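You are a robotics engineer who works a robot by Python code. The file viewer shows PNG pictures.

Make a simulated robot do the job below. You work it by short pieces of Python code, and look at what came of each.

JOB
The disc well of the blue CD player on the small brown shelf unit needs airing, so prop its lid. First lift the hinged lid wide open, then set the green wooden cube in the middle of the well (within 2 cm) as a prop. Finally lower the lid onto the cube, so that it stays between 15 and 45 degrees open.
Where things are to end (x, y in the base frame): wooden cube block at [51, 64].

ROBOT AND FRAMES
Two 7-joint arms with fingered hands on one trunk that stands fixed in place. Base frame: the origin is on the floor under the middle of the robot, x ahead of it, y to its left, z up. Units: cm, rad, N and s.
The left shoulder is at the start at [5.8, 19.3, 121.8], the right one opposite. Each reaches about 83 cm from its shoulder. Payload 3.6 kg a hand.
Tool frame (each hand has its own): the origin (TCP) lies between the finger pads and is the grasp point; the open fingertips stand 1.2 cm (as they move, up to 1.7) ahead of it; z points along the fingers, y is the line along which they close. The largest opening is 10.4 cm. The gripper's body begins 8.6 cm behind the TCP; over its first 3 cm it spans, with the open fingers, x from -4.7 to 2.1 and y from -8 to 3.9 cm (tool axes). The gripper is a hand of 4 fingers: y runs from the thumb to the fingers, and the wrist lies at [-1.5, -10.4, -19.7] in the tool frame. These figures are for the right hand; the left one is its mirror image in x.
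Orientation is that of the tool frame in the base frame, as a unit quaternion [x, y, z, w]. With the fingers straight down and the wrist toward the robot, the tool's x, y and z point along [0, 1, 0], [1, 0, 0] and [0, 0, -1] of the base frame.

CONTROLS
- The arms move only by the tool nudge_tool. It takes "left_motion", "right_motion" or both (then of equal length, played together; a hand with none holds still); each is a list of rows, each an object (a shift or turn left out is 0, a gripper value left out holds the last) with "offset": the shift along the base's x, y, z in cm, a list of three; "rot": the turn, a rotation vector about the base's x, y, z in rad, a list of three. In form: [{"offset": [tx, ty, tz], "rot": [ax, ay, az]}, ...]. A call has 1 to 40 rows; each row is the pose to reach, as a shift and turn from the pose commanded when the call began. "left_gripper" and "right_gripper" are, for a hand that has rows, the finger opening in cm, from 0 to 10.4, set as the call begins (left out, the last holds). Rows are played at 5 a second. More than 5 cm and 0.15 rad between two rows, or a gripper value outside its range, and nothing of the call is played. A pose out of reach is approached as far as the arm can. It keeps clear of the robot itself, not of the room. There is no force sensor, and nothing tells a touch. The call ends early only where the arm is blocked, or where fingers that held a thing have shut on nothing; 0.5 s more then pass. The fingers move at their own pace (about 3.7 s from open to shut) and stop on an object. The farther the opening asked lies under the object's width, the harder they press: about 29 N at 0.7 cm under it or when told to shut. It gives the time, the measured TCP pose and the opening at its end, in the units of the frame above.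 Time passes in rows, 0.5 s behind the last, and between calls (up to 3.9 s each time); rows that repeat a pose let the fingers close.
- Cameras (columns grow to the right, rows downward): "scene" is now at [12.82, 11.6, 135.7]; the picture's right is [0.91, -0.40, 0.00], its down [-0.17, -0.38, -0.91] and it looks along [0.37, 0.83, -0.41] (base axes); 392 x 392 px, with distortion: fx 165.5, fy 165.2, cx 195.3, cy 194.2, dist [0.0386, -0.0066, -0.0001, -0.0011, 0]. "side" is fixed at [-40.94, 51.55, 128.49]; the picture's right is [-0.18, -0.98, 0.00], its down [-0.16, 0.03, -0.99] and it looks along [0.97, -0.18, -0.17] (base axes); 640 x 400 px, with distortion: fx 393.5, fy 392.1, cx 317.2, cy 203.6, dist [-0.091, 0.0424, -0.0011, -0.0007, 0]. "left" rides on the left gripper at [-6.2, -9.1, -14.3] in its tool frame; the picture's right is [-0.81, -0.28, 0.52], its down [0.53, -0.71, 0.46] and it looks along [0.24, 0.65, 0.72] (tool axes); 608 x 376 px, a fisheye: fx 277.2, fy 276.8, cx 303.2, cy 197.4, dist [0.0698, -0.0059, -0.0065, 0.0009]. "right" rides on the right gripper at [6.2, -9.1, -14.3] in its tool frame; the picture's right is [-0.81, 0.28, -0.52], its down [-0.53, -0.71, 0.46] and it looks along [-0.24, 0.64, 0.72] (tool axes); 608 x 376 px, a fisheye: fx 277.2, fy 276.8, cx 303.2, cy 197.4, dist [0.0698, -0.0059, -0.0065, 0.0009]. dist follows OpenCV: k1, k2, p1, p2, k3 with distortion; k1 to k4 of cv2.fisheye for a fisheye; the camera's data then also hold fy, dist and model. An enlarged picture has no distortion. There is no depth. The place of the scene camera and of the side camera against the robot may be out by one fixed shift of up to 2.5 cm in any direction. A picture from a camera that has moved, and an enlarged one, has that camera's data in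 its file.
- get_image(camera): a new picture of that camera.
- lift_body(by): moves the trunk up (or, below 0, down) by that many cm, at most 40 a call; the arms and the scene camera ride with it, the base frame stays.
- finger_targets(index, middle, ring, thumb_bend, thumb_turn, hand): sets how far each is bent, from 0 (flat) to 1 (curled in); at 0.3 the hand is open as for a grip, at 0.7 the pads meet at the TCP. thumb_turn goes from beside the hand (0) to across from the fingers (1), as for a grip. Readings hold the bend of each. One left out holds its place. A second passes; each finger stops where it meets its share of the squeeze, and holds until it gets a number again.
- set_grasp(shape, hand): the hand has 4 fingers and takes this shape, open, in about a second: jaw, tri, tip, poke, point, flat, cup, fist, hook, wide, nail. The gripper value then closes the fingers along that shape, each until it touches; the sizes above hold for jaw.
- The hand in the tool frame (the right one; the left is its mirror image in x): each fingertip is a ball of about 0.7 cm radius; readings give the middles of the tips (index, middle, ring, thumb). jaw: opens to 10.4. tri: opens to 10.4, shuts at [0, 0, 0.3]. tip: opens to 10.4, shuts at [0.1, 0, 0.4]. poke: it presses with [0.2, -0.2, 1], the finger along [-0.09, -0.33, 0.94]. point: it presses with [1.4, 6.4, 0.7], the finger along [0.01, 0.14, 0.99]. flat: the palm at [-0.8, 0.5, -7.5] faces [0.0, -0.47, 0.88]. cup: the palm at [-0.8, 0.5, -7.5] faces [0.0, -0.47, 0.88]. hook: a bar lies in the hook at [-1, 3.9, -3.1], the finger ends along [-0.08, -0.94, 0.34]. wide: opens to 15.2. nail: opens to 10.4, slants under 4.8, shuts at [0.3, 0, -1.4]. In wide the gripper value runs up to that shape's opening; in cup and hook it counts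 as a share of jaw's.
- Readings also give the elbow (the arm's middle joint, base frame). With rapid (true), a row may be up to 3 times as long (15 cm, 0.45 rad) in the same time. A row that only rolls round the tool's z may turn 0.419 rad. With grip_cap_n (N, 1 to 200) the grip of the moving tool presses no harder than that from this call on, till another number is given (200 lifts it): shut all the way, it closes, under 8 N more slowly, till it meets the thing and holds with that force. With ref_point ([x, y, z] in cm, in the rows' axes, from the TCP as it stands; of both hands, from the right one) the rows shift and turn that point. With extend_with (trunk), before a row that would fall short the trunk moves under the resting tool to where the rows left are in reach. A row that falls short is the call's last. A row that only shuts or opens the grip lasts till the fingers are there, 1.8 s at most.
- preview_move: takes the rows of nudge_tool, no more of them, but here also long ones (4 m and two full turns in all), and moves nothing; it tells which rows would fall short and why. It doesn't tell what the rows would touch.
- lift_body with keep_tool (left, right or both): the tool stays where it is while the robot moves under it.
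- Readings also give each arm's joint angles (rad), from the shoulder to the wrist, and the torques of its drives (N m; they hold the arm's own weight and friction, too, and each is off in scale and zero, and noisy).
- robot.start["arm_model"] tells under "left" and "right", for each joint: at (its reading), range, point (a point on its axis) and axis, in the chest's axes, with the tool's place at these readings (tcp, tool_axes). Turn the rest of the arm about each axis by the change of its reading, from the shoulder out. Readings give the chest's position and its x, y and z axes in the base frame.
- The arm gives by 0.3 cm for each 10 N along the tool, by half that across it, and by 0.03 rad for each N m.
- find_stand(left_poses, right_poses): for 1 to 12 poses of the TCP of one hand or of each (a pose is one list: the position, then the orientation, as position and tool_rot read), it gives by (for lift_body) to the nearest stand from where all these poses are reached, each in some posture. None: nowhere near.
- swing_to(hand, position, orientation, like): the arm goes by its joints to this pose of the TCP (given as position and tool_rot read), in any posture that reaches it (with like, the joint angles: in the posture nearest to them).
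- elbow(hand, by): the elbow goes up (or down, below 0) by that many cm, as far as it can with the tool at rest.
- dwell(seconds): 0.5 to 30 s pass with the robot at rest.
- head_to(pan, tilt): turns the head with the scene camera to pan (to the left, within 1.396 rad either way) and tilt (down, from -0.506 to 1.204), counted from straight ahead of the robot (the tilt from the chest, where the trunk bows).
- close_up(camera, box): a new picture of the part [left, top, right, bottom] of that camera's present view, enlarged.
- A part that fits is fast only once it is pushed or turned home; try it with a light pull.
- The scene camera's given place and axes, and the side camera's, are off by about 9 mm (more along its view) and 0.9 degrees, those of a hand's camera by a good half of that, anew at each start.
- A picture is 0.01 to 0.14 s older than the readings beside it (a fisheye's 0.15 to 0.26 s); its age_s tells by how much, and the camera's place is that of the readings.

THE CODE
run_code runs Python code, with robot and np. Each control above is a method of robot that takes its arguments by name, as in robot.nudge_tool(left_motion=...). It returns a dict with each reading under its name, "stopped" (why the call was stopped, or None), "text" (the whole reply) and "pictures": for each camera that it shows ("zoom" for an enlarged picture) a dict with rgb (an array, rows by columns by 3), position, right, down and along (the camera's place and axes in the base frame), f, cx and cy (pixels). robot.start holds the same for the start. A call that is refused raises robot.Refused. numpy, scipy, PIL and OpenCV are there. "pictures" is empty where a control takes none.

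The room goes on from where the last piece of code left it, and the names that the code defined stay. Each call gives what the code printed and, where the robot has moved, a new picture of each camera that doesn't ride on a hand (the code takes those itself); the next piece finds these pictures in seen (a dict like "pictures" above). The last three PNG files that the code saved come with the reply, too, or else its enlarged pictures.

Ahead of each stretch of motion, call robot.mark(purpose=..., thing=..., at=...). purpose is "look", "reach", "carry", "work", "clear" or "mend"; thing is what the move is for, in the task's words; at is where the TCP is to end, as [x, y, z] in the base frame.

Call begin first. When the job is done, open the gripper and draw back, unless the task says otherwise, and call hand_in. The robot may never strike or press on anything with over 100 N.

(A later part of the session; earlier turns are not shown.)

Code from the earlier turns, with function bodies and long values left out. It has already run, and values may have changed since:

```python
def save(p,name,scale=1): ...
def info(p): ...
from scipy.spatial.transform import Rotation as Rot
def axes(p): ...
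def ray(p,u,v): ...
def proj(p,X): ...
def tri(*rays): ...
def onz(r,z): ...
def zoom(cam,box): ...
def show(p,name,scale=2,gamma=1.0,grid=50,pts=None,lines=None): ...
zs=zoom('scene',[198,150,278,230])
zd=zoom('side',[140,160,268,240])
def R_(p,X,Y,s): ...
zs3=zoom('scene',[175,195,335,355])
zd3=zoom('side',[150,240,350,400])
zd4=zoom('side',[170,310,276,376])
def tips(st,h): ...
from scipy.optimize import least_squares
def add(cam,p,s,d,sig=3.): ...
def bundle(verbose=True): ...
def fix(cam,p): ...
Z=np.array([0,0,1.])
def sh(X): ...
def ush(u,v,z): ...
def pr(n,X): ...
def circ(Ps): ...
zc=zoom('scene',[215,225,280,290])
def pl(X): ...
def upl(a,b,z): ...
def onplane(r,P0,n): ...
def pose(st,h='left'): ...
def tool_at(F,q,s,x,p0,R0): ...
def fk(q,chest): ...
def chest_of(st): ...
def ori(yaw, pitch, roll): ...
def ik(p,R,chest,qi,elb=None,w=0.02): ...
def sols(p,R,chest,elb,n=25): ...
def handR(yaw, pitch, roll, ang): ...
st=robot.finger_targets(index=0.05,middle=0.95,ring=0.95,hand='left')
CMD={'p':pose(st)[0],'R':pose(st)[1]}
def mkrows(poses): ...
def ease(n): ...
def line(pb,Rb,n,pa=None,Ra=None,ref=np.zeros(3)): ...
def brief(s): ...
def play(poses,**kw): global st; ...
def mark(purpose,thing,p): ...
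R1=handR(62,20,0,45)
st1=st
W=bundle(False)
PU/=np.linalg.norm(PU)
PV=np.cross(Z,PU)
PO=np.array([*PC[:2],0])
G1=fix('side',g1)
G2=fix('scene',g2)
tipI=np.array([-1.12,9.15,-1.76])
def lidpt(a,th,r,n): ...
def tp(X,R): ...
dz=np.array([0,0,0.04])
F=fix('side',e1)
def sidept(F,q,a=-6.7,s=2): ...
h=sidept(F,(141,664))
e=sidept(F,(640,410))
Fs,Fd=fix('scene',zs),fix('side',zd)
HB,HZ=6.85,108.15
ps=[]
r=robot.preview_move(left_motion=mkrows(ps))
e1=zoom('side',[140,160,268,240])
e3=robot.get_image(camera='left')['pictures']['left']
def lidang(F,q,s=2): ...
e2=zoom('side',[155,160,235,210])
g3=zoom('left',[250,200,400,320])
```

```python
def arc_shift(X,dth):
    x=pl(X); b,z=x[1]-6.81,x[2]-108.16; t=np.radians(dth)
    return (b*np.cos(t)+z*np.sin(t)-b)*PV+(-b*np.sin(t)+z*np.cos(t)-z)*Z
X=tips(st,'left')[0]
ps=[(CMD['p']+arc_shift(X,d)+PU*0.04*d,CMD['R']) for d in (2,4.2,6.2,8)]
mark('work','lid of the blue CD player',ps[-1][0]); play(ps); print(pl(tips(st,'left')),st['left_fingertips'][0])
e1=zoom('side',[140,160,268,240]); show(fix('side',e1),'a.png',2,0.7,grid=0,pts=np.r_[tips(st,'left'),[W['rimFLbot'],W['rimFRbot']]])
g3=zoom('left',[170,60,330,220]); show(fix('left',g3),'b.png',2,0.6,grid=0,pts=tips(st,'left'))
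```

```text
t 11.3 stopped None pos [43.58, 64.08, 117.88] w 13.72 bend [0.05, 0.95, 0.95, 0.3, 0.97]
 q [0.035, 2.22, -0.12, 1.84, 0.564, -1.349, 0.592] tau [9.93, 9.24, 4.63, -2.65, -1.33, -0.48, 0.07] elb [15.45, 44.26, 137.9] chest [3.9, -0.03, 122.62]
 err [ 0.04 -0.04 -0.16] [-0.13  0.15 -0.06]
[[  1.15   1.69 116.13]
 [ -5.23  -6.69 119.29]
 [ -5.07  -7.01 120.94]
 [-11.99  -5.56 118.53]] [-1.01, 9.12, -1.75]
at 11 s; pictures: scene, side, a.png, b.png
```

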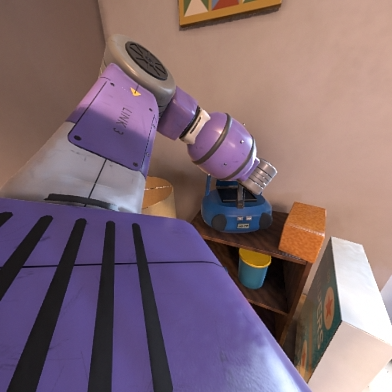

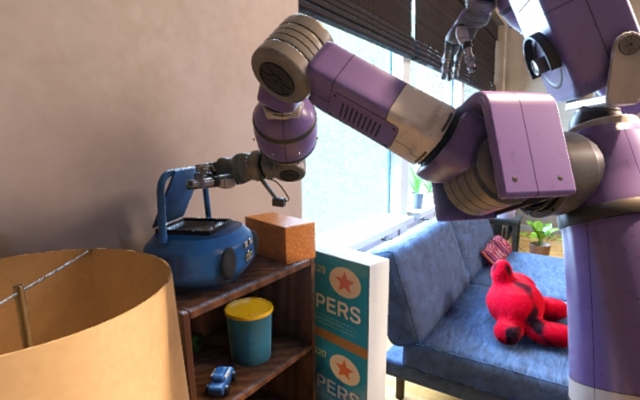

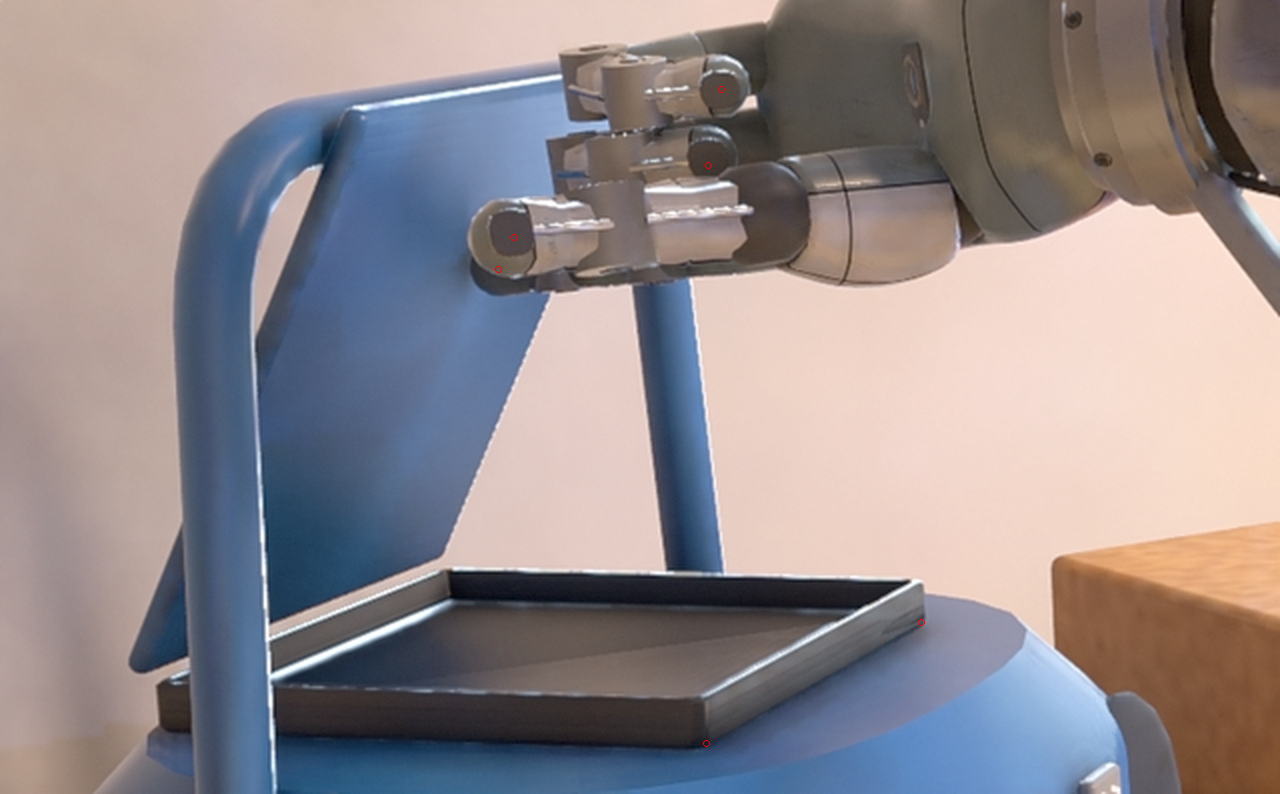

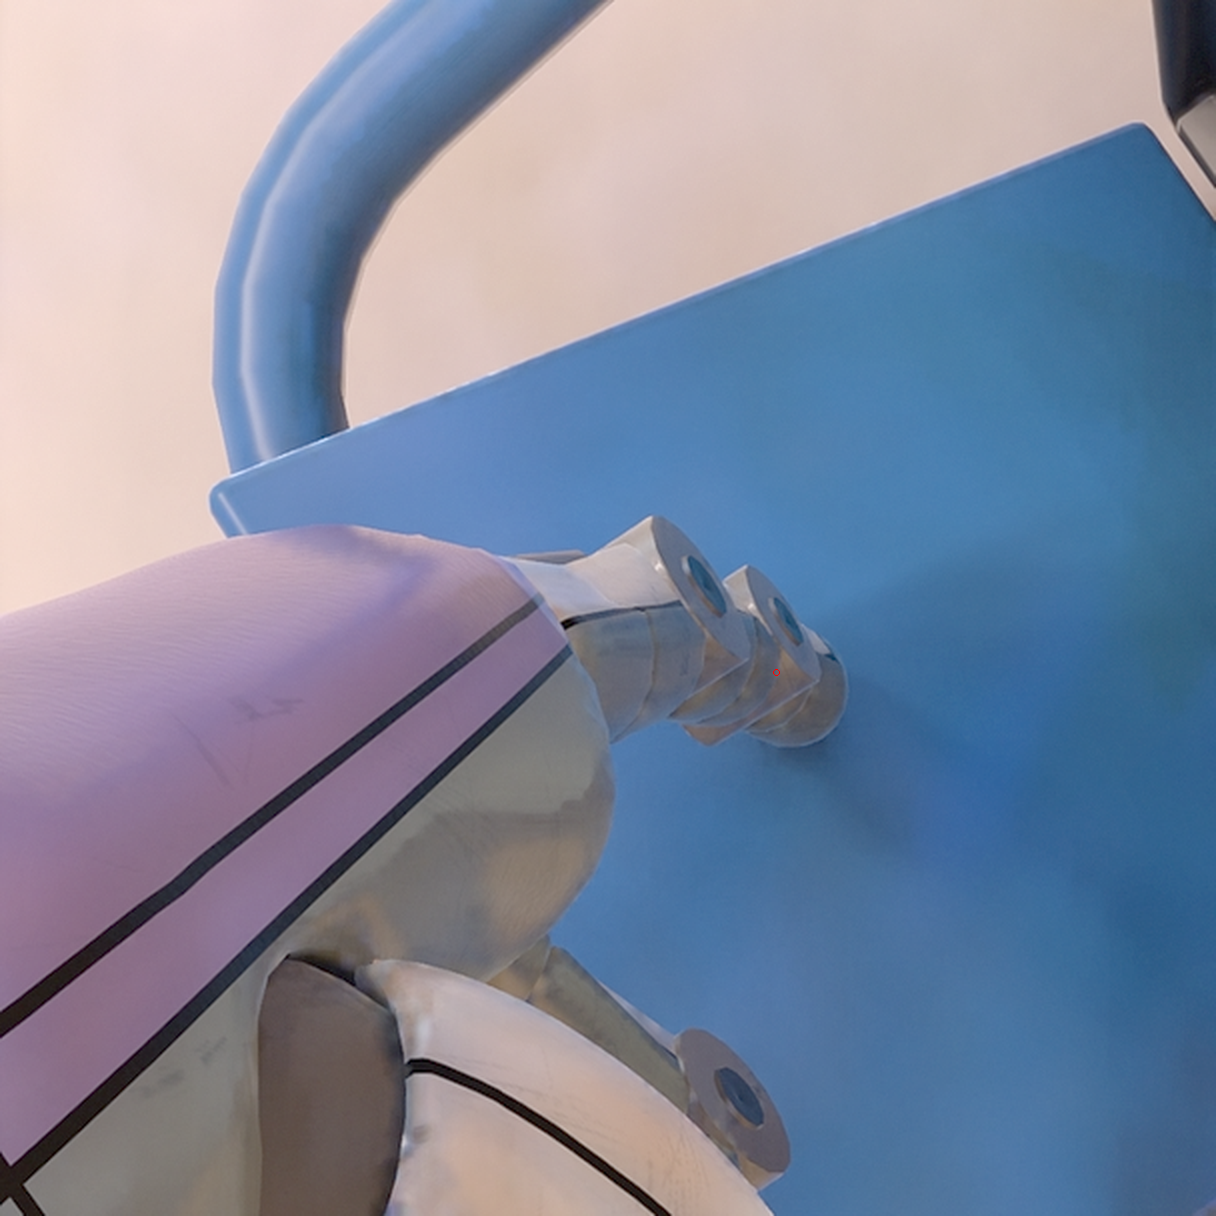

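```python
print(lidang(fix('side',e1),(353,117)))
X=tips(st,'left')[0]
ps=[(CMD['p']+arc_shift(X,d),CMD['R']) for d in (2,4.7,7.4,9.5)]
mark('work','lid of the blue CD player',ps[-1][0]); play(ps); print(pl(tips(st,'left')),st['left_fingertips'][0])
e1=zoom('side',[125,155,269,245]); show(fix('side',e1),'a.png',2,0.7,grid=0,pts=np.r_[tips(st,'left'),[W['rimFLbot'],W['rimFRbot']]])
```

```text
(np.float64(63.702597461139256), np.float64(13.715908558093174), array([ -6.7 ,   0.73, 120.46]))
t 12.6 stopped None pos [44.05, 65.41, 118.62] w 12.95 bend [0.1, 0.95, 0.95, 0.3, 0.97]
 q [0.044, 2.215, -0.126, 1.789, 0.564, -1.304, 0.56] tau [9.67, 8.66, 4.46, -2.61, -1.06, -0.49, 0.0] elb [15.22, 44.44, 138.08] chest [3.91, -0.04, 122.62]
 err [ 0.05 -0.02 -0.16] [-0.18  0.08 -0.11]
[[  0.24   3.12 117.31]
 [ -5.25  -5.28 120.03]
 [ -5.09  -5.6  121.68]
 [-12.    -4.14 119.27]] [-0.6, 8.36, -1.23]
at 13 s; pictures: scene, side, a.png
```

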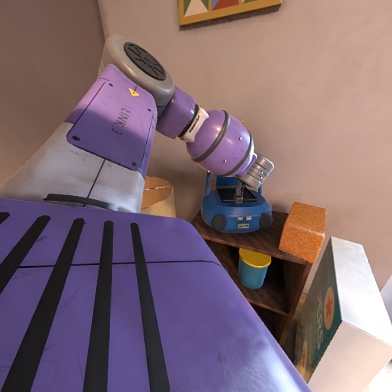

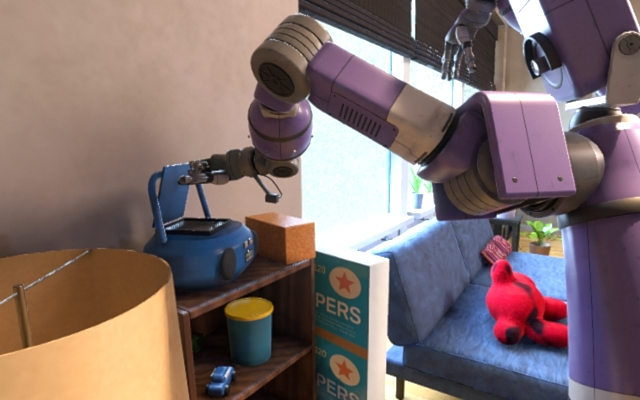

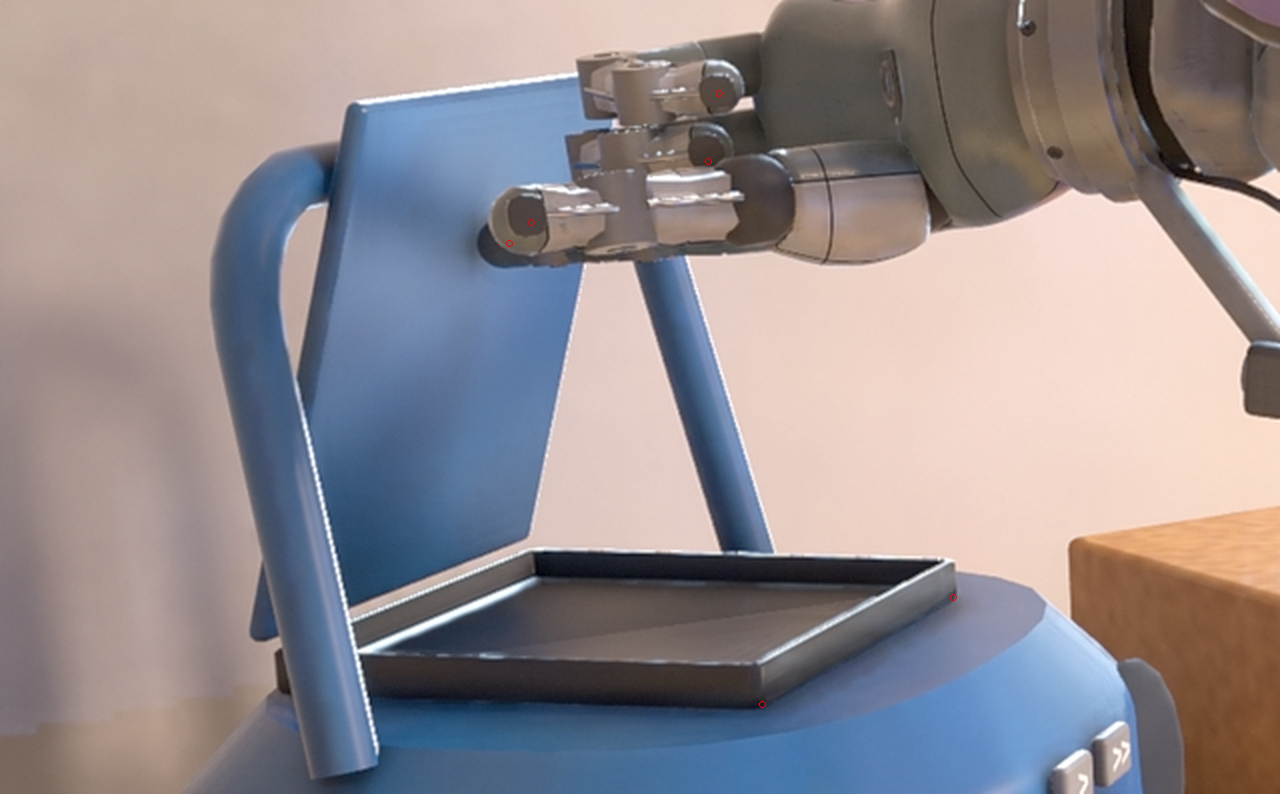

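```python
print(lidang(fix('side',e1),(355,110)))
def handang(F,top,base,s=2):
    a=sidept(F,top,-10.35,s); b=sidept(F,base,-11.25,s); return np.degrees(np.arctan2(a[1]-b[1],a[2]-b[2])),a,b
print(handang(fix('side',e1),(246,290),(344,768)))
X=tips(st,'left')[0]
ps=[(CMD['p']+arc_shift(X,d)-PU*0.04*d,CMD['R']) for d in (2,4.3,6.5,8.3)]
mark('work','lid of the blue CD player',ps[-1][0]); play(ps); print(pl(tips(st,'left')),st['left_fingertips'][0])
e1=zoom('side',[125,155,269,245]); show(fix('side',e1),'a.png',2,0.7,grid=0,pts=np.r_[tips(st,'left'),[W['rimFLbot'],W['rimFRbot']]])
```

```text
(np.float64(74.48604659546157), np.float64(13.731300733531173), array([ -6.7 ,   3.14, 121.39]))
(np.float64(10.42519878961656), array([-10.35,   4.11, 117.42]), array([-11.25,   2.02, 106.06]))
t 14.0 stopped None pos [44.16, 66.78, 119.13] w 14.4 bend [0.0, 0.95, 0.95, 0.3, 0.97]
 q [0.052, 2.204, -0.138, 1.745, 0.56, -1.264, 0.532] tau [9.39, 8.93, 4.77, -2.45, -1.18, -0.44, 0.08] elb [14.92, 44.33, 137.55] chest [3.9, -0.04, 122.63]
 err [ 0.01 -0.04 -0.08] [-0.02  0.17 -0.05]
[[  1.71   4.11 117.45]
 [ -5.6   -3.95 120.53]
 [ -5.43  -4.28 122.18]
 [-12.36  -2.82 119.78]] [-0.96, 9.67, -2.57]
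at 14 s; pictures: scene, side, a.png
```

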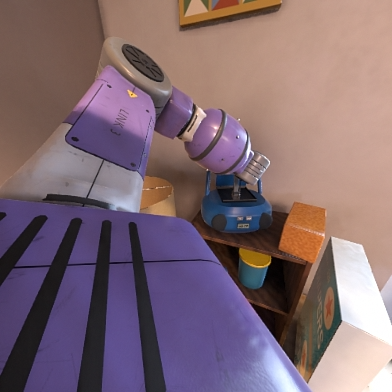

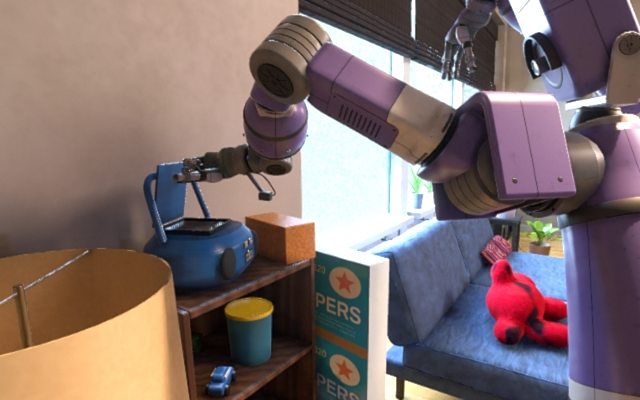

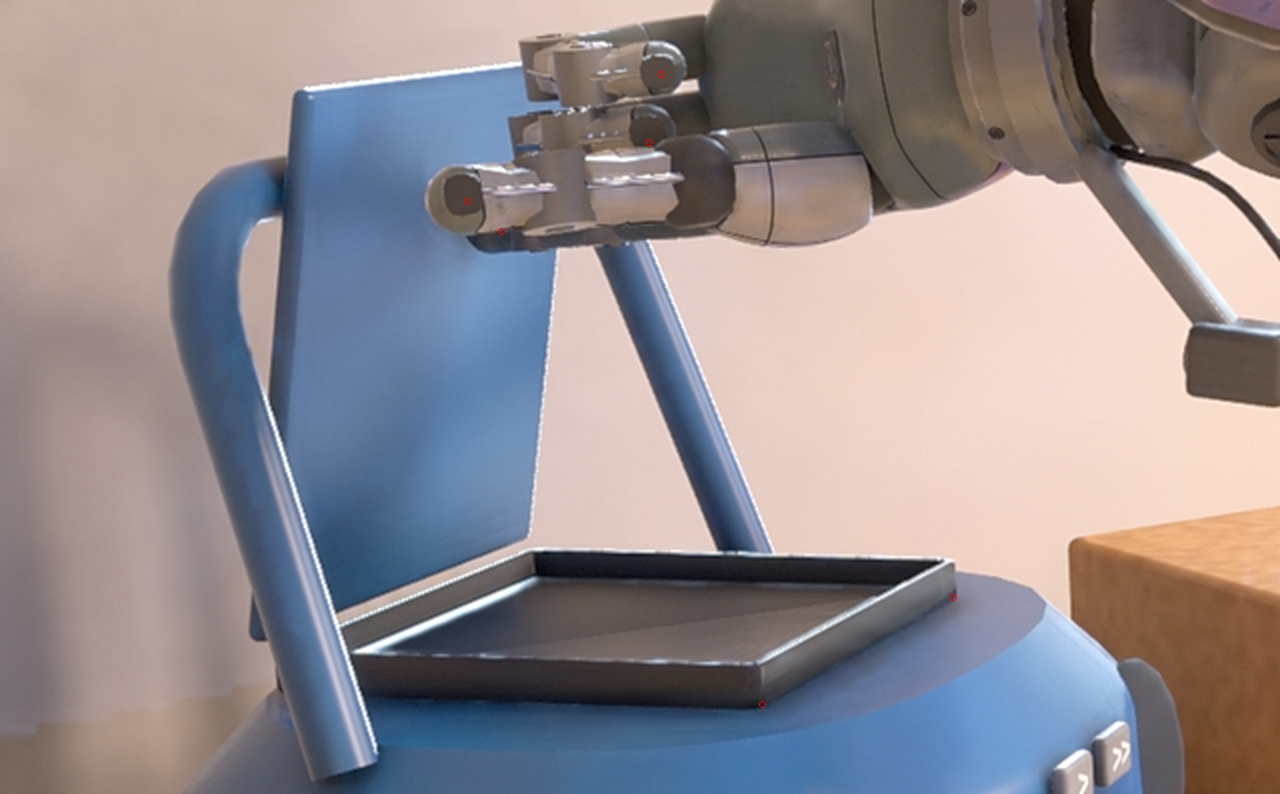

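```python
print(lidang(fix('side',e1),(303,97)),handang(fix('side',e1),(206,300),(344,770)))
X=tips(st,'left')[0]
ps=[(CMD['p']+arc_shift(X,d),CMD['R']) for d in (2,4.6,7.2,9.3)]
mark('work','lid of the blue CD player',ps[-1][0]); play(ps); print(pl(tips(st,'left')),st['left_fingertips'][0])
e1=zoom('side',[125,155,269,245]); show(fix('side',e1),'a.png',2,0.7,grid=0,pts=np.r_[tips(st,'left'),[W['rimFLbot'],W['rimFRbot']]])
```

```text
(np.float64(80.2813493102324), np.float64(13.743755982884698), array([ -6.7 ,   4.49, 121.71])) (np.float64(15.721558449719073), array([-10.35,   5.16, 117.17]), array([-11.25,   2.02, 106.02]))
t 15.3 stopped None pos [44.68, 68.4, 119.53] w 13.11 bend [0.1, 0.95, 0.95, 0.3, 0.97]
 q [0.03, 2.208, -0.138, 1.677, 0.565, -1.204, 0.52] tau [9.75, 9.25, 4.26, -2.61, -0.95, -0.42, 0.06] elb [15.18, 44.65, 137.99] chest [3.91, -0.05, 122.62]
 err [0.01 0.14 0.  ] [ 0.04  0.12 -0.11]
[[ -0.08   6.09 117.61]
 [ -5.66  -2.26 120.93]
 [ -5.5   -2.59 122.57]
 [-12.42  -1.12 120.17]] [-1.21, 8.47, -1.28]
at 15 s; pictures: scene, side, a.png
```

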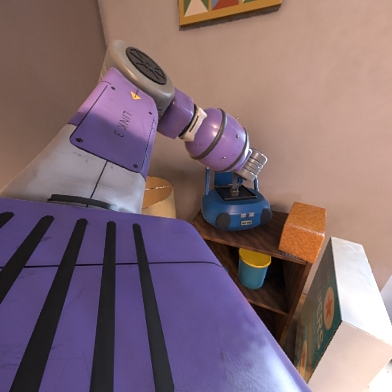

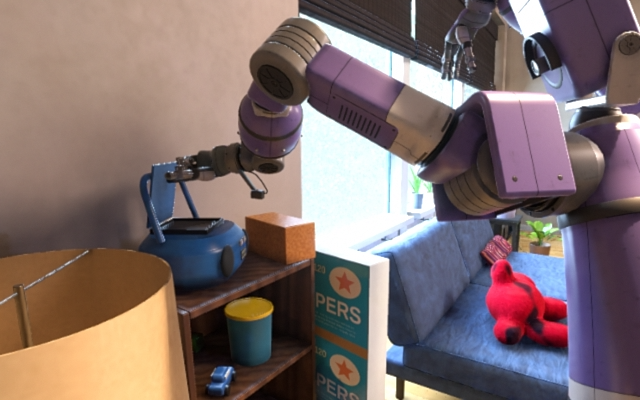

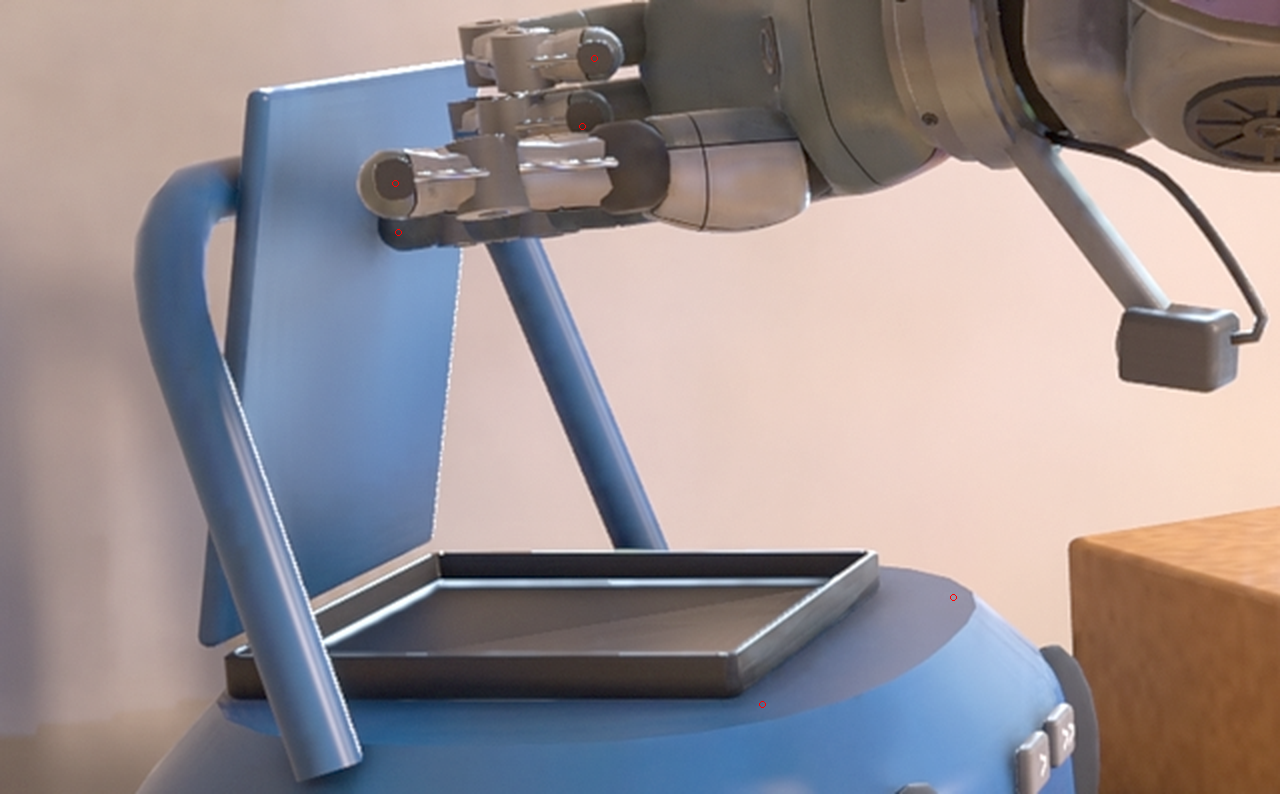

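```python
F=fix('side',e1)
old={'FL':(762,666),'FR':(951,560),'BR':(533,550),'BL':(277,652)}
new={'FL':(733,656),'FR':(873,551),'BR':(437,552),'BL':(227,655)}
A=np.array([onz(R_(F,*q,2),107.7) for q in old.values()]); B=np.array([onz(R_(F,*q,2),107.7) for q in new.values()])
print(pl(A)); print(pl(B))
A0=np.array([upl(a,b,107.7) for a,b in [(-6.5,-6.45),(6.5,-6.45),(6.5,6.45),(-6.5,6.45)]])
d0=np.array(list(old.values()))/2-proj(F,A0)
def mv(x,X): return PO+Rot.from_rotvec([0,0,x[2]]).apply(X-PO)+[x[0],x[1],0]
s=least_squares(lambda x:(proj(F,mv(x,A0))+d0-np.array(list(new.values()))/2).ravel(),[0,0,0]); print(s.x[:2],np.degrees(s.x[2]),s.fun,PO[:2]+s.x[:2])
e2=zoom('scene',[198,160,278,240]); show(fix('scene',e2),'b.png',3,0.7,grid=0,pts=mv(s.x,np.r_[A0,[W['play'],W['ff']]]))
e3=robot.get_image(camera='left')['pictures']['left']; show(fix('left',e3),'c.png',2,0.7,grid=0,pts=mv(s.x,A0)); mvx=s.x
```

```text
[[ -6.67  -6.58 107.7 ]
 [  6.01  -6.51 107.7 ]
 [  5.99   6.18 107.7 ]
 [ -6.72   6.4  107.7 ]]
[[ -5.76  -5.4  107.7 ]
 [  6.96  -3.79 107.7 ]
 [  5.41   8.84 107.7 ]
 [ -7.17   7.49 107.7 ]]
[0.87 1.74] 6.777894491412182 [ 0.59 -0.54 -0.18  0.06  0.48 -0.01 -0.86  0.14] [51.93 65.43]
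at 15 s; pictures: b.png, c.png
```

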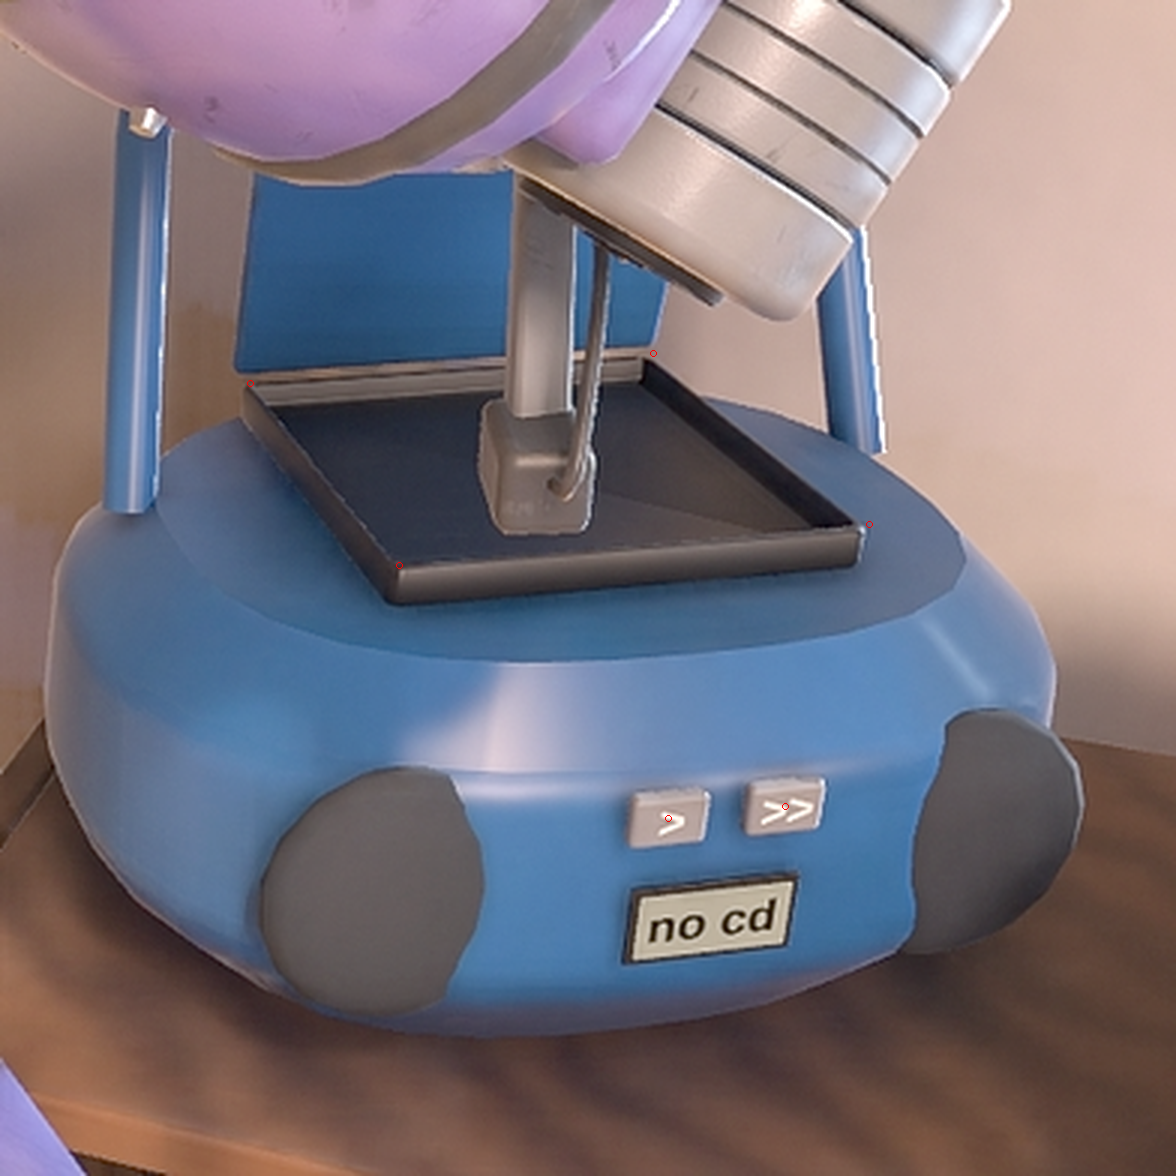

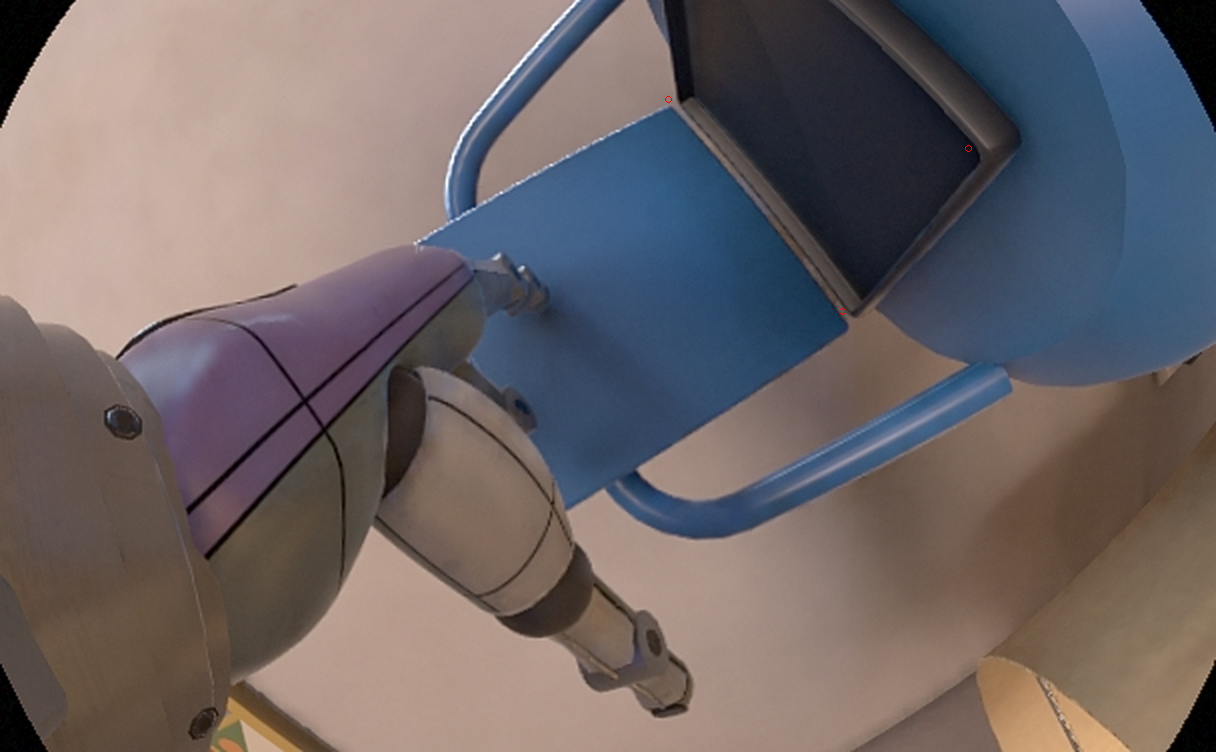

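```python
import time
PO_old,PU_old,PV_old=PO.copy(),PU.copy(),PV.copy()
PO=PO_old+[0.82,1.65,0]; Rz=Rot.from_rotvec([0,0,mvx[2]]); PU=Rz.apply(PU_old); PV=Rz.apply(PV_old)
def stand(w,yaw,pitch):
    R=handR(yaw,pitch,0,37); p=w-R.apply([1.5,-10.4,-19.7])
    r=robot.find_stand(left_poses=[[*map(float,p),*map(float,R.as_quat())]]); return r.get('by')
t0=time.time()
for d in (45,50,55,60,65,70,75,80):
    w=np.array([5.8,19.3,82])+d*np.array([np.cos(.5),0,-np.sin(.5)]); print(d,w,stand(w,0,28),round(time.time()-t0,1))
```

```text
45 [45.29 19.3  60.43] -30.0 0.1
50 [49.68 19.3  58.03] -40.0 0.2
55 [54.07 19.3  55.63] -40.0 0.3
60 [58.45 19.3  53.23] -40.0 0.4
65 [62.84 19.3  50.84] -40.0 0.5
70 [67.23 19.3  48.44] None 0.6
75 [71.62 19.3  46.04] None 0.9
80 [76.01 19.3  43.65] None 1.0
at 15 s; pictures: scene, side
```

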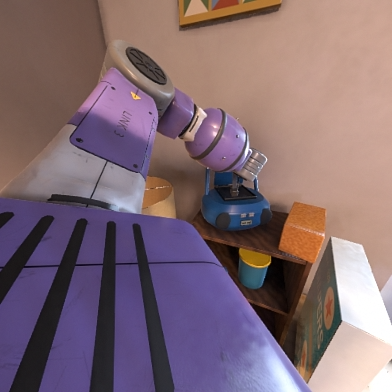

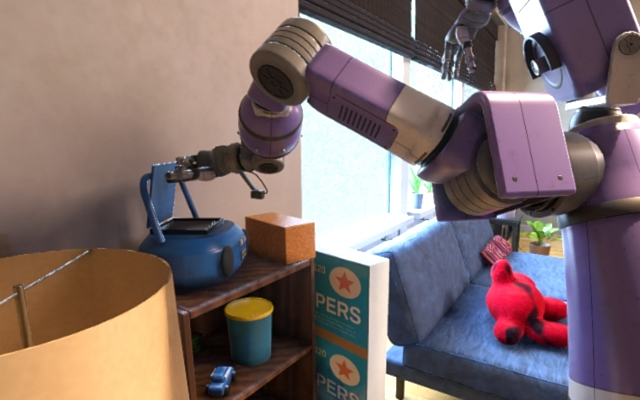

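```python
for lev in (0,-20,-30,-40):
    B=[]; c=np.array([5.8,19.3,121.8+lev])
    for yaw,pit in [(0,20),(0,45),(45,20),(45,45),(90,25),(90,55),(120,30),(20,60)]:
        y,pp=np.radians([yaw,pit]); d=np.array([np.cos(y)*np.cos(pp),np.sin(y)*np.cos(pp),-np.sin(pp)]); lo,hi=45,78
        for i in range(7):
            m=(lo+hi)/2; b=stand(c+m*d,yaw,pit)
            if isinstance(b,(int,float)) and b>=lev: lo=m
            else: hi=m
        B.append(c+lo*d)
    B=np.array(B); s=least_squares(lambda x:np.linalg.norm(B-[x[0],19.3,x[1]],axis=1)-x[2],[6,c[2],60]); print(lev,s.x,s.fun)
```

```text
0 [  5.8  121.8   48.61] [0. 0. 0. 0. 0. 0. 0. 0.]
-20 [  9.63 101.96  48.61] [ 0.09  0.07 -0.08 -0.13 -0.04  0.03  0.05  0.01]
-30 [12.51 91.4  48.65] [ 0.    0.04 -0.    0.   -0.    0.1  -0.04 -0.1 ]
-40 [15.53 80.93 57.27] [ 0.01 -0.08 -0.03  0.1   0.06 -0.03 -0.04  0.01]
at 15 s; pictures: scene, side
```

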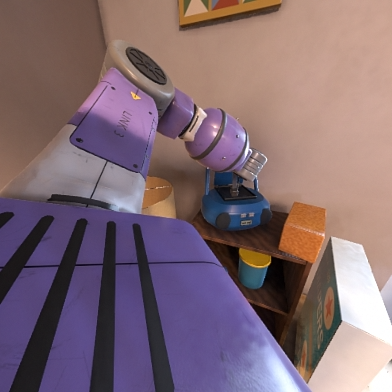

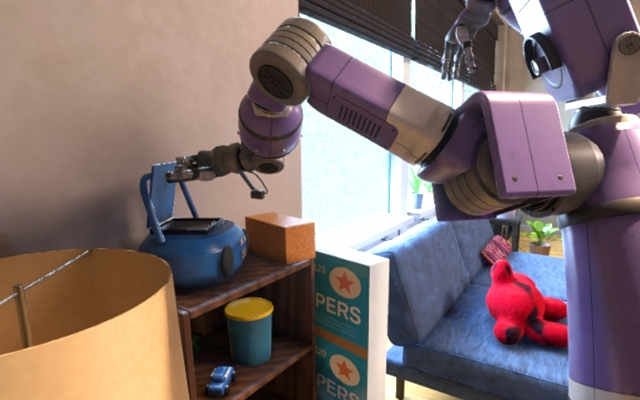

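```python
p1,Rr1=pose(st1)
X,e=tri(R_(G1,767,688,2),R_(G2,708,1035,3)); print('cam box',Rr1.inv().apply(X-p1),e)
Fd4,Fs3,Fd3=fix('side',zd4),fix('scene',zs3),fix('side',zd3)
zf=69.8
for nm,q in {'FLb':(343,503),'FRb':(427,420)}.items(): pr(nm,onz(R_(Fd4,*q,2),zf))
for nm,q in {'FLt':(335,348),'FRt':(416,278),'Rt':(278,260)}.items(): pr(nm,onz(R_(Fd4,*q,2),zf+3.9))
pr('FLb scene',onz(R_(fix('scene',zc),408,510,3),zf))
for q in [(430,305),(698,170)]: pr('back',onz(R_(Fd4,*q,2),zf))
b=[onz(R_(Fs3,*q,3),zf) for q in [(490,655),(520,680),(590,698),(635,683)]]+[onz(R_(Fd4,*q,2),zf) for q in [(760,603),(830,645),(940,660),(1060,643),(1160,585)]]
c,e=circ(b); print('tub bottom',c,e,sh([*c[:2],zf]))
for z in (83.7,84,84.3):
    b=[onz(R_(Fs3,*q,3),z) for q in [(478,440),(540,508),(630,532),(712,480)]]+[onz(R_(Fd3,*q,2.5),z) for q in [(657,422),(948,395),(780,470),(820,344)]]
    c,e=circ(b); print('tub top',z,c,e,sh([*c[:2],z]))
for nm,a,b in [('roofFL',(277,568),(638,826)),('roofBL',(272,537),(581,828)),('roofFR',(346,562),(675,774)),('roofBR',(335,530),(612,773)),('carFL',(250,603),(640,905)),('carBL',(241,556),(553,905)),('carFR',(394,582),(705,775))]:
    X,e=tri(R_(Fs3,*a,3),R_(Fd3,*b,2.5)); pr(nm,X)
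pr('carBR',onz(R_(Fs3,380,540,3),72.7))
show(zoom('side',[195,355,267,400]),'a.png',2,0.6,grid=0)
```

```text
cam box [ -6.52 -10.16 -16.  ] [0.042930092632465416, 0.04293009263243554]
FLb [59.6  67.02 69.8 ] [18.37 23.17 69.8 ]
FRb [63.06 65.44 69.8 ] [21.93 24.5  69.8 ]
FLt [59.72 66.98 73.7 ] [18.48 23.23 73.7 ]
FRt [62.78 65.44 73.7 ] [21.73 24.3  73.7 ]
Rt [64.38 68.87 73.7 ] [20.44 27.87 73.7 ]
FLb scene [59.26 67.08 69.8 ] [18.08 22.98 69.8 ]
back [68.85 65.93 69.8 ] [25.68 28.94 69.8 ]
back [74.97 59.44 69.8 ] [34.6  28.68 69.8 ]
tub bottom [55.15 52.36  5.06] 0.09234832023565166 [25.59  9.66 69.8 ]
tub top 83.7 [55.51 52.47  6.32] 0.2232925453284758 [25.76  9.99 83.7 ]
tub top 84 [55.05 52.37  6.27] 0.06408849417318767 [25.51  9.59 84.  ]
tub top 84.3 [54.59 52.27  6.22] 0.13820720136384665 [25.25  9.19 84.3 ]
roofFL [39.19 58.85 75.03] [ 9.71  2.97 75.03]
roofBL [40.08 61.04 74.74] [ 8.79  5.14 74.74]
roofFR [43.23 57.79 74.56] [13.32  5.07 74.56]
roofBR [43.96 60.2  74.43] [12.13  7.29 74.43]
carFL [37.47 58.8  73.02] [ 8.53  1.72 73.02]
carBL [38.57 62.04 72.79] [ 7.01  4.78 72.79]
carFR [46.11 56.83 72.59] [16.03  6.43 72.59]
carBR [47.01 59.73 72.7 ] [14.62  9.11 72.7 ]
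at 15 s; pictures: a.png
```

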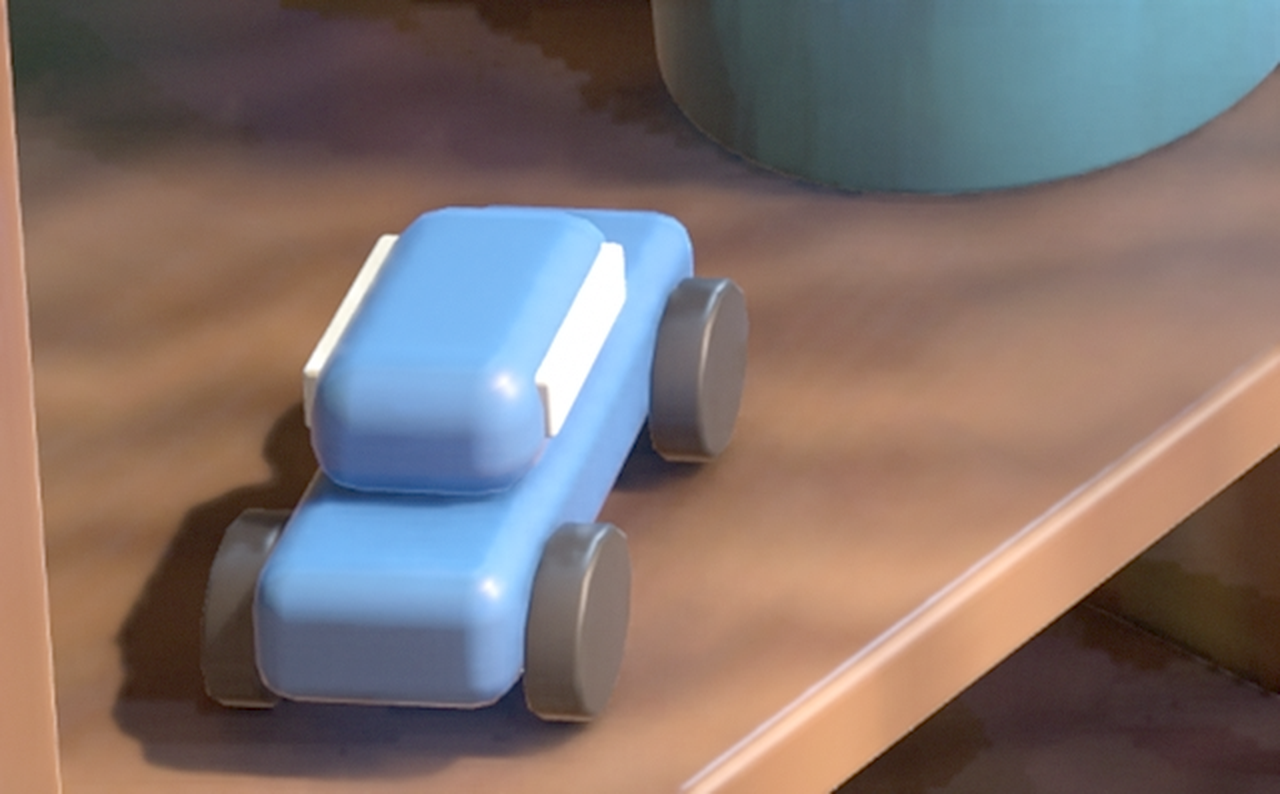

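```python
def sdbox(X,c,h,ang=0):
    d=X-np.array(c); ca,sa=np.cos(ang),np.sin(ang)
    d=np.c_[d[:,0]*ca+d[:,1]*sa,-d[:,0]*sa+d[:,1]*ca,d[:,2]]; q=np.abs(d)-np.array(h)
    return np.linalg.norm(np.maximum(q,0),axis=1)+np.minimum(q.max(1),0)
def sdcyl(X,c,r0,r1,z0,z1):
    rr=r0+(r1-r0)*np.clip((X[:,2]-z0)/(z1-z0),0,1)
    q=np.c_[np.hypot(X[:,0]-c[0],X[:,1]-c[1])-rr,np.abs(X[:,2]-(z0+z1)/2)-(z1-z0)/2]
    return np.linalg.norm(np.maximum(q,0),axis=1)+np.minimum(q.max(1),0)
def env(Xb):
    X=sh(Xb); a=np.radians(31); Y=pl(Xb)
    return {'floor':sdbox(X,(19.8,14.5,69.1),(20,14.8,.7)),'top':sdbox(X,(19.8,14.5,94.3),(21.1,14.8,.7)),
     'lwall':sdbox(X,(-.55,14.5,70),(.75,14.8,25)),'rwall':sdbox(X,(40.15,14.5,70),(.75,14.8,25)),'back':28.8-X[:,1],
     'tub':np.minimum(sdcyl(X,(25.55,9.6),5.1,5.9,69.8,83),sdcyl(X,(25.55,9.6),6.3,6.3,83,84.2)),
     'car':np.minimum(sdbox(X,(11.55,5.5,71.3),(4.6,2.6,1.6),a),sdbox(X,(11,5.15,73.5),(2.5,1.7,1.5),a)),
     'diaper':sdbox(X,(50.7,-0.2,70),(4.2,16.9,24.8),np.radians(-12)),'lamp':sdcyl(X,(-26.7,-0.7),21.5,19,78,108.8),
     'brick':sdbox(X,(39.3,11.2,99.9),(4.9,9.9,4.9),np.radians(-15)),
     'player':np.minimum(sdcyl(Y,(0,0),13.5,13.5,95,104.3),sdcyl(Y,(0,0),13,10,104.3,106.6))}
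def hand_spheres(w):
    # w: pad opening of the jaw
    y=w/2+0.7; S=[]
    def cap(n,a,b,ra,rb,k=3):
        for s in np.linspace(0,1,k): S.append((n,*(np.array(a)*(1-s)+np.array(b)*s),ra*(1-s)+rb*s))
    yp=3.3+0.2*y
    for n,xt,xk,zt in [('idx',-.6,-1.0,.4),('mid',1.1,1.3,.4),('ring',2.75,3.5,0)]:
        cap(n+'tip',(xt,y,zt),((xt+xk)/2,yp,-3.5),.72,.95,4); cap(n,((xt+xk)/2,yp,-3.5),(xk,3.0,-8.1),.95,1.3,4)
        cap('palm',(xk*.85+.2,1.9,-8.6),(xk*.7+.45,-3.5,-12),1.7,2.5,4)
    cap('thtip',(0,-y,.3),(0,-3.6,-5.3),.8,1.2,5); cap('th',(0,-3.6,-5.3),(-.2,-2.4,-10),1.4,1.8)
    cap('flange',(1.5,-5.6,-13.3),(1.5,-7.1,-15.3),3.5,3.7,2); cap('neck',(1.5,-8.7,-17.5),(1.5,-8.7,-17.5),3.3,3.3,1)
    S.append(('cam',-6.52,-10.16,-16,1.7)); cap('cam',(-2,-6.8,-14.8),(-5.5,-9.5,-15.7),.8,.8)
    return [s[0] for s in S],np.array([s[1:4] for s in S]),np.array([s[4] for s in S])
def body(p,Rm,wr,ax5,ax6,elb,shd,HS):
    n,C,r=HS; C=p+C@Rm.T
    A=[wr+ax6*1.7,wr-ax6*1.7,wr-ax5*7,wr-ax5*9.5,wr-ax5*12,wr-ax5*14,wr-ax5*20,wr-ax5*25,elb]+[elb+(shd-elb)*s for s in (.25,.5,.75)]
    return n+['drum']*2+['barrel']*4+['fore']*2+['elbow']+['upper']*3,np.r_[C,A],np.r_[r,3.7,3.7,5.6,6.2,6.2,6,4.5,5,6.5,5.5,5.5,6]
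def clear(q,chest,HS,skip=()):
    t,T,pts,axs=fk(q,chest); n,C,r=body(t,T,pts[5],-axs[4],axs[5],pts[3],pts[1],HS); out=[]
    for k,d in env(C).items():
        d=d-r
        if k in skip: d=np.where([x.endswith('tip') for x in n],99,d)
        i=d.argmin(); out.append((round(float(d[i]),1),k,n[i]))
    return sorted(out)
def chest_at(sx,sz,pit):
    A=Rot.from_rotvec([0,pit,0]).as_matrix(); return np.array([sx,0,sz])-A@[2,0,0],A
def elbow_for(wr,shd,psi):
    d=wr-shd; L=np.linalg.norm(d); d/=L; a=(31.3**2-28.9**2+L*L)/(2*L); h=np.sqrt(max(31.3**2-a*a,1))
    lf=np.cross(Z,d); lf/=np.linalg.norm(lf); dn=np.cross(lf,d)
    if dn[2]>0: dn=-dn
    return shd+a*d+h*(np.cos(np.radians(psi))*dn+np.sin(np.radians(psi))*lf)
chL=chest_at(15.5,81,1.0); HS=hand_spheres(6)
G=ush(19.35,25.2,72.0); res=[]
for yaw in (50,56,62):
  for pitch in (36,42,48):
    for roll in (-10,0,10):
      R=ori(yaw,pitch,roll); wr=G+R.apply([1.5,-10.4,-19.7])
      for psi in (10,45,80):
        q,e=ik(G,R,chL,np.array([1.57,0.87,0.43,1.3,0.71,-1.35,-1.58]),elbow_for(wr,np.array([15.5,19.3,81]),psi),w=1e-3)
        c=clear(q,chL,HS,skip=('floor','back')); res.append((c[0][0],yaw,pitch,roll,psi,round(e,2),q,c[:4]))
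res.sort(key=lambda r:-r[0])
for r in res[:22]: print(*r)
```

```text
1.1 50 48 0 45 0.0 [ 1.84  1.24 -0.09  0.99  1.37 -1.22 -1.51] [(1.1, 'car', 'barrel'), (1.3, 'lwall', 'barrel'), (1.6, 'top', 'drum'), (2.3, 'back', 'ring')]
1.0 50 42 10 45 0.0 [ 1.8   1.24 -0.06  1.03  1.35 -1.25 -1.68] [(1.0, 'car', 'barrel'), (1.5, 'lwall', 'barrel'), (1.6, 'top', 'drum'), (2.2, 'tub', 'palm')]
1.0 62 48 0 80 0.0 [ 2.09  1.45 -0.76  1.16  1.49 -0.92 -1.11] [(1.0, 'lwall', 'barrel'), (1.4, 'tub', 'flange'), (1.5, 'back', 'ring'), (2.1, 'top', 'drum')]
0.8 56 48 0 45 0.0 [ 1.75  1.23 -0.02  1.09  1.26 -1.19 -1.34] [(0.8, 'car', 'barrel'), (1.8, 'top', 'drum'), (1.9, 'back', 'ring'), (1.9, 'lwall', 'barrel')]
0.8 62 42 10 80 0.01 [ 2.33  1.47 -1.06  1.18  1.52 -0.91 -1.28] [(0.8, 'tub', 'flange'), (1.2, 'lwall', 'barrel'), (2.0, 'top', 'barrel'), (2.3, 'back', 'ring')]
0.8 62 48 -10 80 0.0 [ 1.87  1.51 -0.62  1.26  1.41 -0.77 -0.84] [(0.8, 'lwall', 'barrel'), (0.9, 'tub', 'flange'), (1.2, 'back', 'ring'), (2.4, 'car', 'cam')]
0.7 56 42 10 45 0.0 [ 1.73  1.23  0.    1.11  1.24 -1.22 -1.52] [(0.7, 'car', 'barrel'), (1.8, 'top', 'drum'), (1.8, 'tub', 'palm'), (2.2, 'lwall', 'barrel')]
0.7 62 48 10 45 0.0 [ 1.91  1.22 -0.17  1.04  1.19 -1.27 -1.38] [(0.7, 'top', 'drum'), (1.4, 'car', 'barrel'), (1.8, 'tub', 'palm'), (1.9, 'back', 'ring')]
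0.7 62 48 10 80 0.01 [ 2.4   1.4  -1.04  1.04  1.56 -1.04 -1.33] [(0.7, 'top', 'drum'), (1.6, 'lwall', 'barrel'), (1.8, 'tub', 'palm'), (1.9, 'back', 'ring')]
0.6 62 42 0 80 0.0 [ 1.89  1.52 -0.67  1.27  1.44 -0.77 -1.04] [(0.6, 'tub', 'flange'), (0.9, 'lwall', 'barrel'), (1.4, 'car', 'cam'), (2.0, 'back', 'ring')]
0.6 62 48 0 45 0.0 [ 1.71  1.22  0.02  1.16  1.13 -1.18 -1.19] [(0.6, 'car', 'barrel'), (1.4, 'tub', 'flange'), (1.5, 'back', 'ring'), (2.0, 'top', 'drum')]
0.5 56 48 10 45 0.0 [ 1.98  1.23 -0.23  0.96  1.29 -1.29 -1.54] [(0.5, 'top', 'drum'), (1.7, 'car', 'barrel'), (1.9, 'player', 'drum'), (2.4, 'back', 'ring')]
0.5 56 48 10 80 0.01 [ 2.47  1.39 -1.12  0.96  1.68 -1.07 -1.52] [(0.5, 'top', 'drum'), (1.1, 'lwall', 'barrel'), (1.9, 'player', 'drum'), (2.4, 'back', 'ring')]
0.5 62 42 10 45 0.0 [ 1.7   1.21  0.03  1.18  1.12 -1.21 -1.37] [(0.5, 'car', 'barrel'), (0.8, 'tub', 'flange'), (2.0, 'top', 'drum'), (2.3, 'back', 'ring')]
0.4 56 42 10 80 0.0 [ 2.22  1.46 -0.9   1.11  1.64 -0.95 -1.48] [(0.4, 'lwall', 'barrel'), (1.8, 'tub', 'palm'), (1.9, 'top', 'drum'), (2.5, 'floor', 'idx')]
0.3 50 48 -10 45 0.0 [ 1.61  1.23  0.11  1.11  1.33 -1.12 -1.31] [(0.3, 'car', 'barrel'), (0.8, 'lwall', 'barrel'), (1.9, 'back', 'ring'), (2.6, 'tub', 'palm')]
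0.3 50 48 10 45 0.0 [ 2.09  1.23 -0.33  0.86  1.38 -1.32 -1.7 ] [(0.3, 'top', 'drum'), (1.7, 'player', 'drum'), (2.1, 'car', 'barrel'), (2.1, 'lwall', 'barrel')]
0.3 50 48 10 80 0.01 [ 2.37  1.34 -0.91  0.86  1.69 -1.18 -1.69] [(0.3, 'top', 'drum'), (1.0, 'lwall', 'barrel'), (1.7, 'player', 'drum'), (2.7, 'tub', 'palm')]
0.3 62 42 -10 80 0.0 [ 1.    1.53  0.19  1.36  1.3  -0.66 -0.76] [(0.3, 'tub', 'flange'), (1.0, 'car', 'cam'), (1.0, 'lwall', 'barrel'), (1.7, 'back', 'ring')]
0.2 50 42 0 45 0.0 [ 1.59  1.23  0.13  1.13  1.34 -1.14 -1.51] [(0.2, 'car', 'barrel'), (0.9, 'lwall', 'barrel'), (2.2, 'tub', 'palm'), (2.8, 'back', 'ring')]
0.2 50 48 10 10 0.0 [ 2.07  0.99  0.25  0.86  0.85 -1.56 -1.81] [(0.2, 'top', 'drum'), (0.3, 'car', 'barrel'), (1.6, 'player', 'drum'), (2.5, 'tub', 'barrel')]
0.2 56 36 10 80 0.0 [ 1.95  1.52 -0.73  1.23  1.62 -0.8  -1.45] [(0.2, 'lwall', 'barrel'), (0.9, 'car', 'cam'), (1.2, 'tub', 'palm'), (2.1, 'floor', 'idx')]
at 15 s; pictures: none, as the robot has not moved
```

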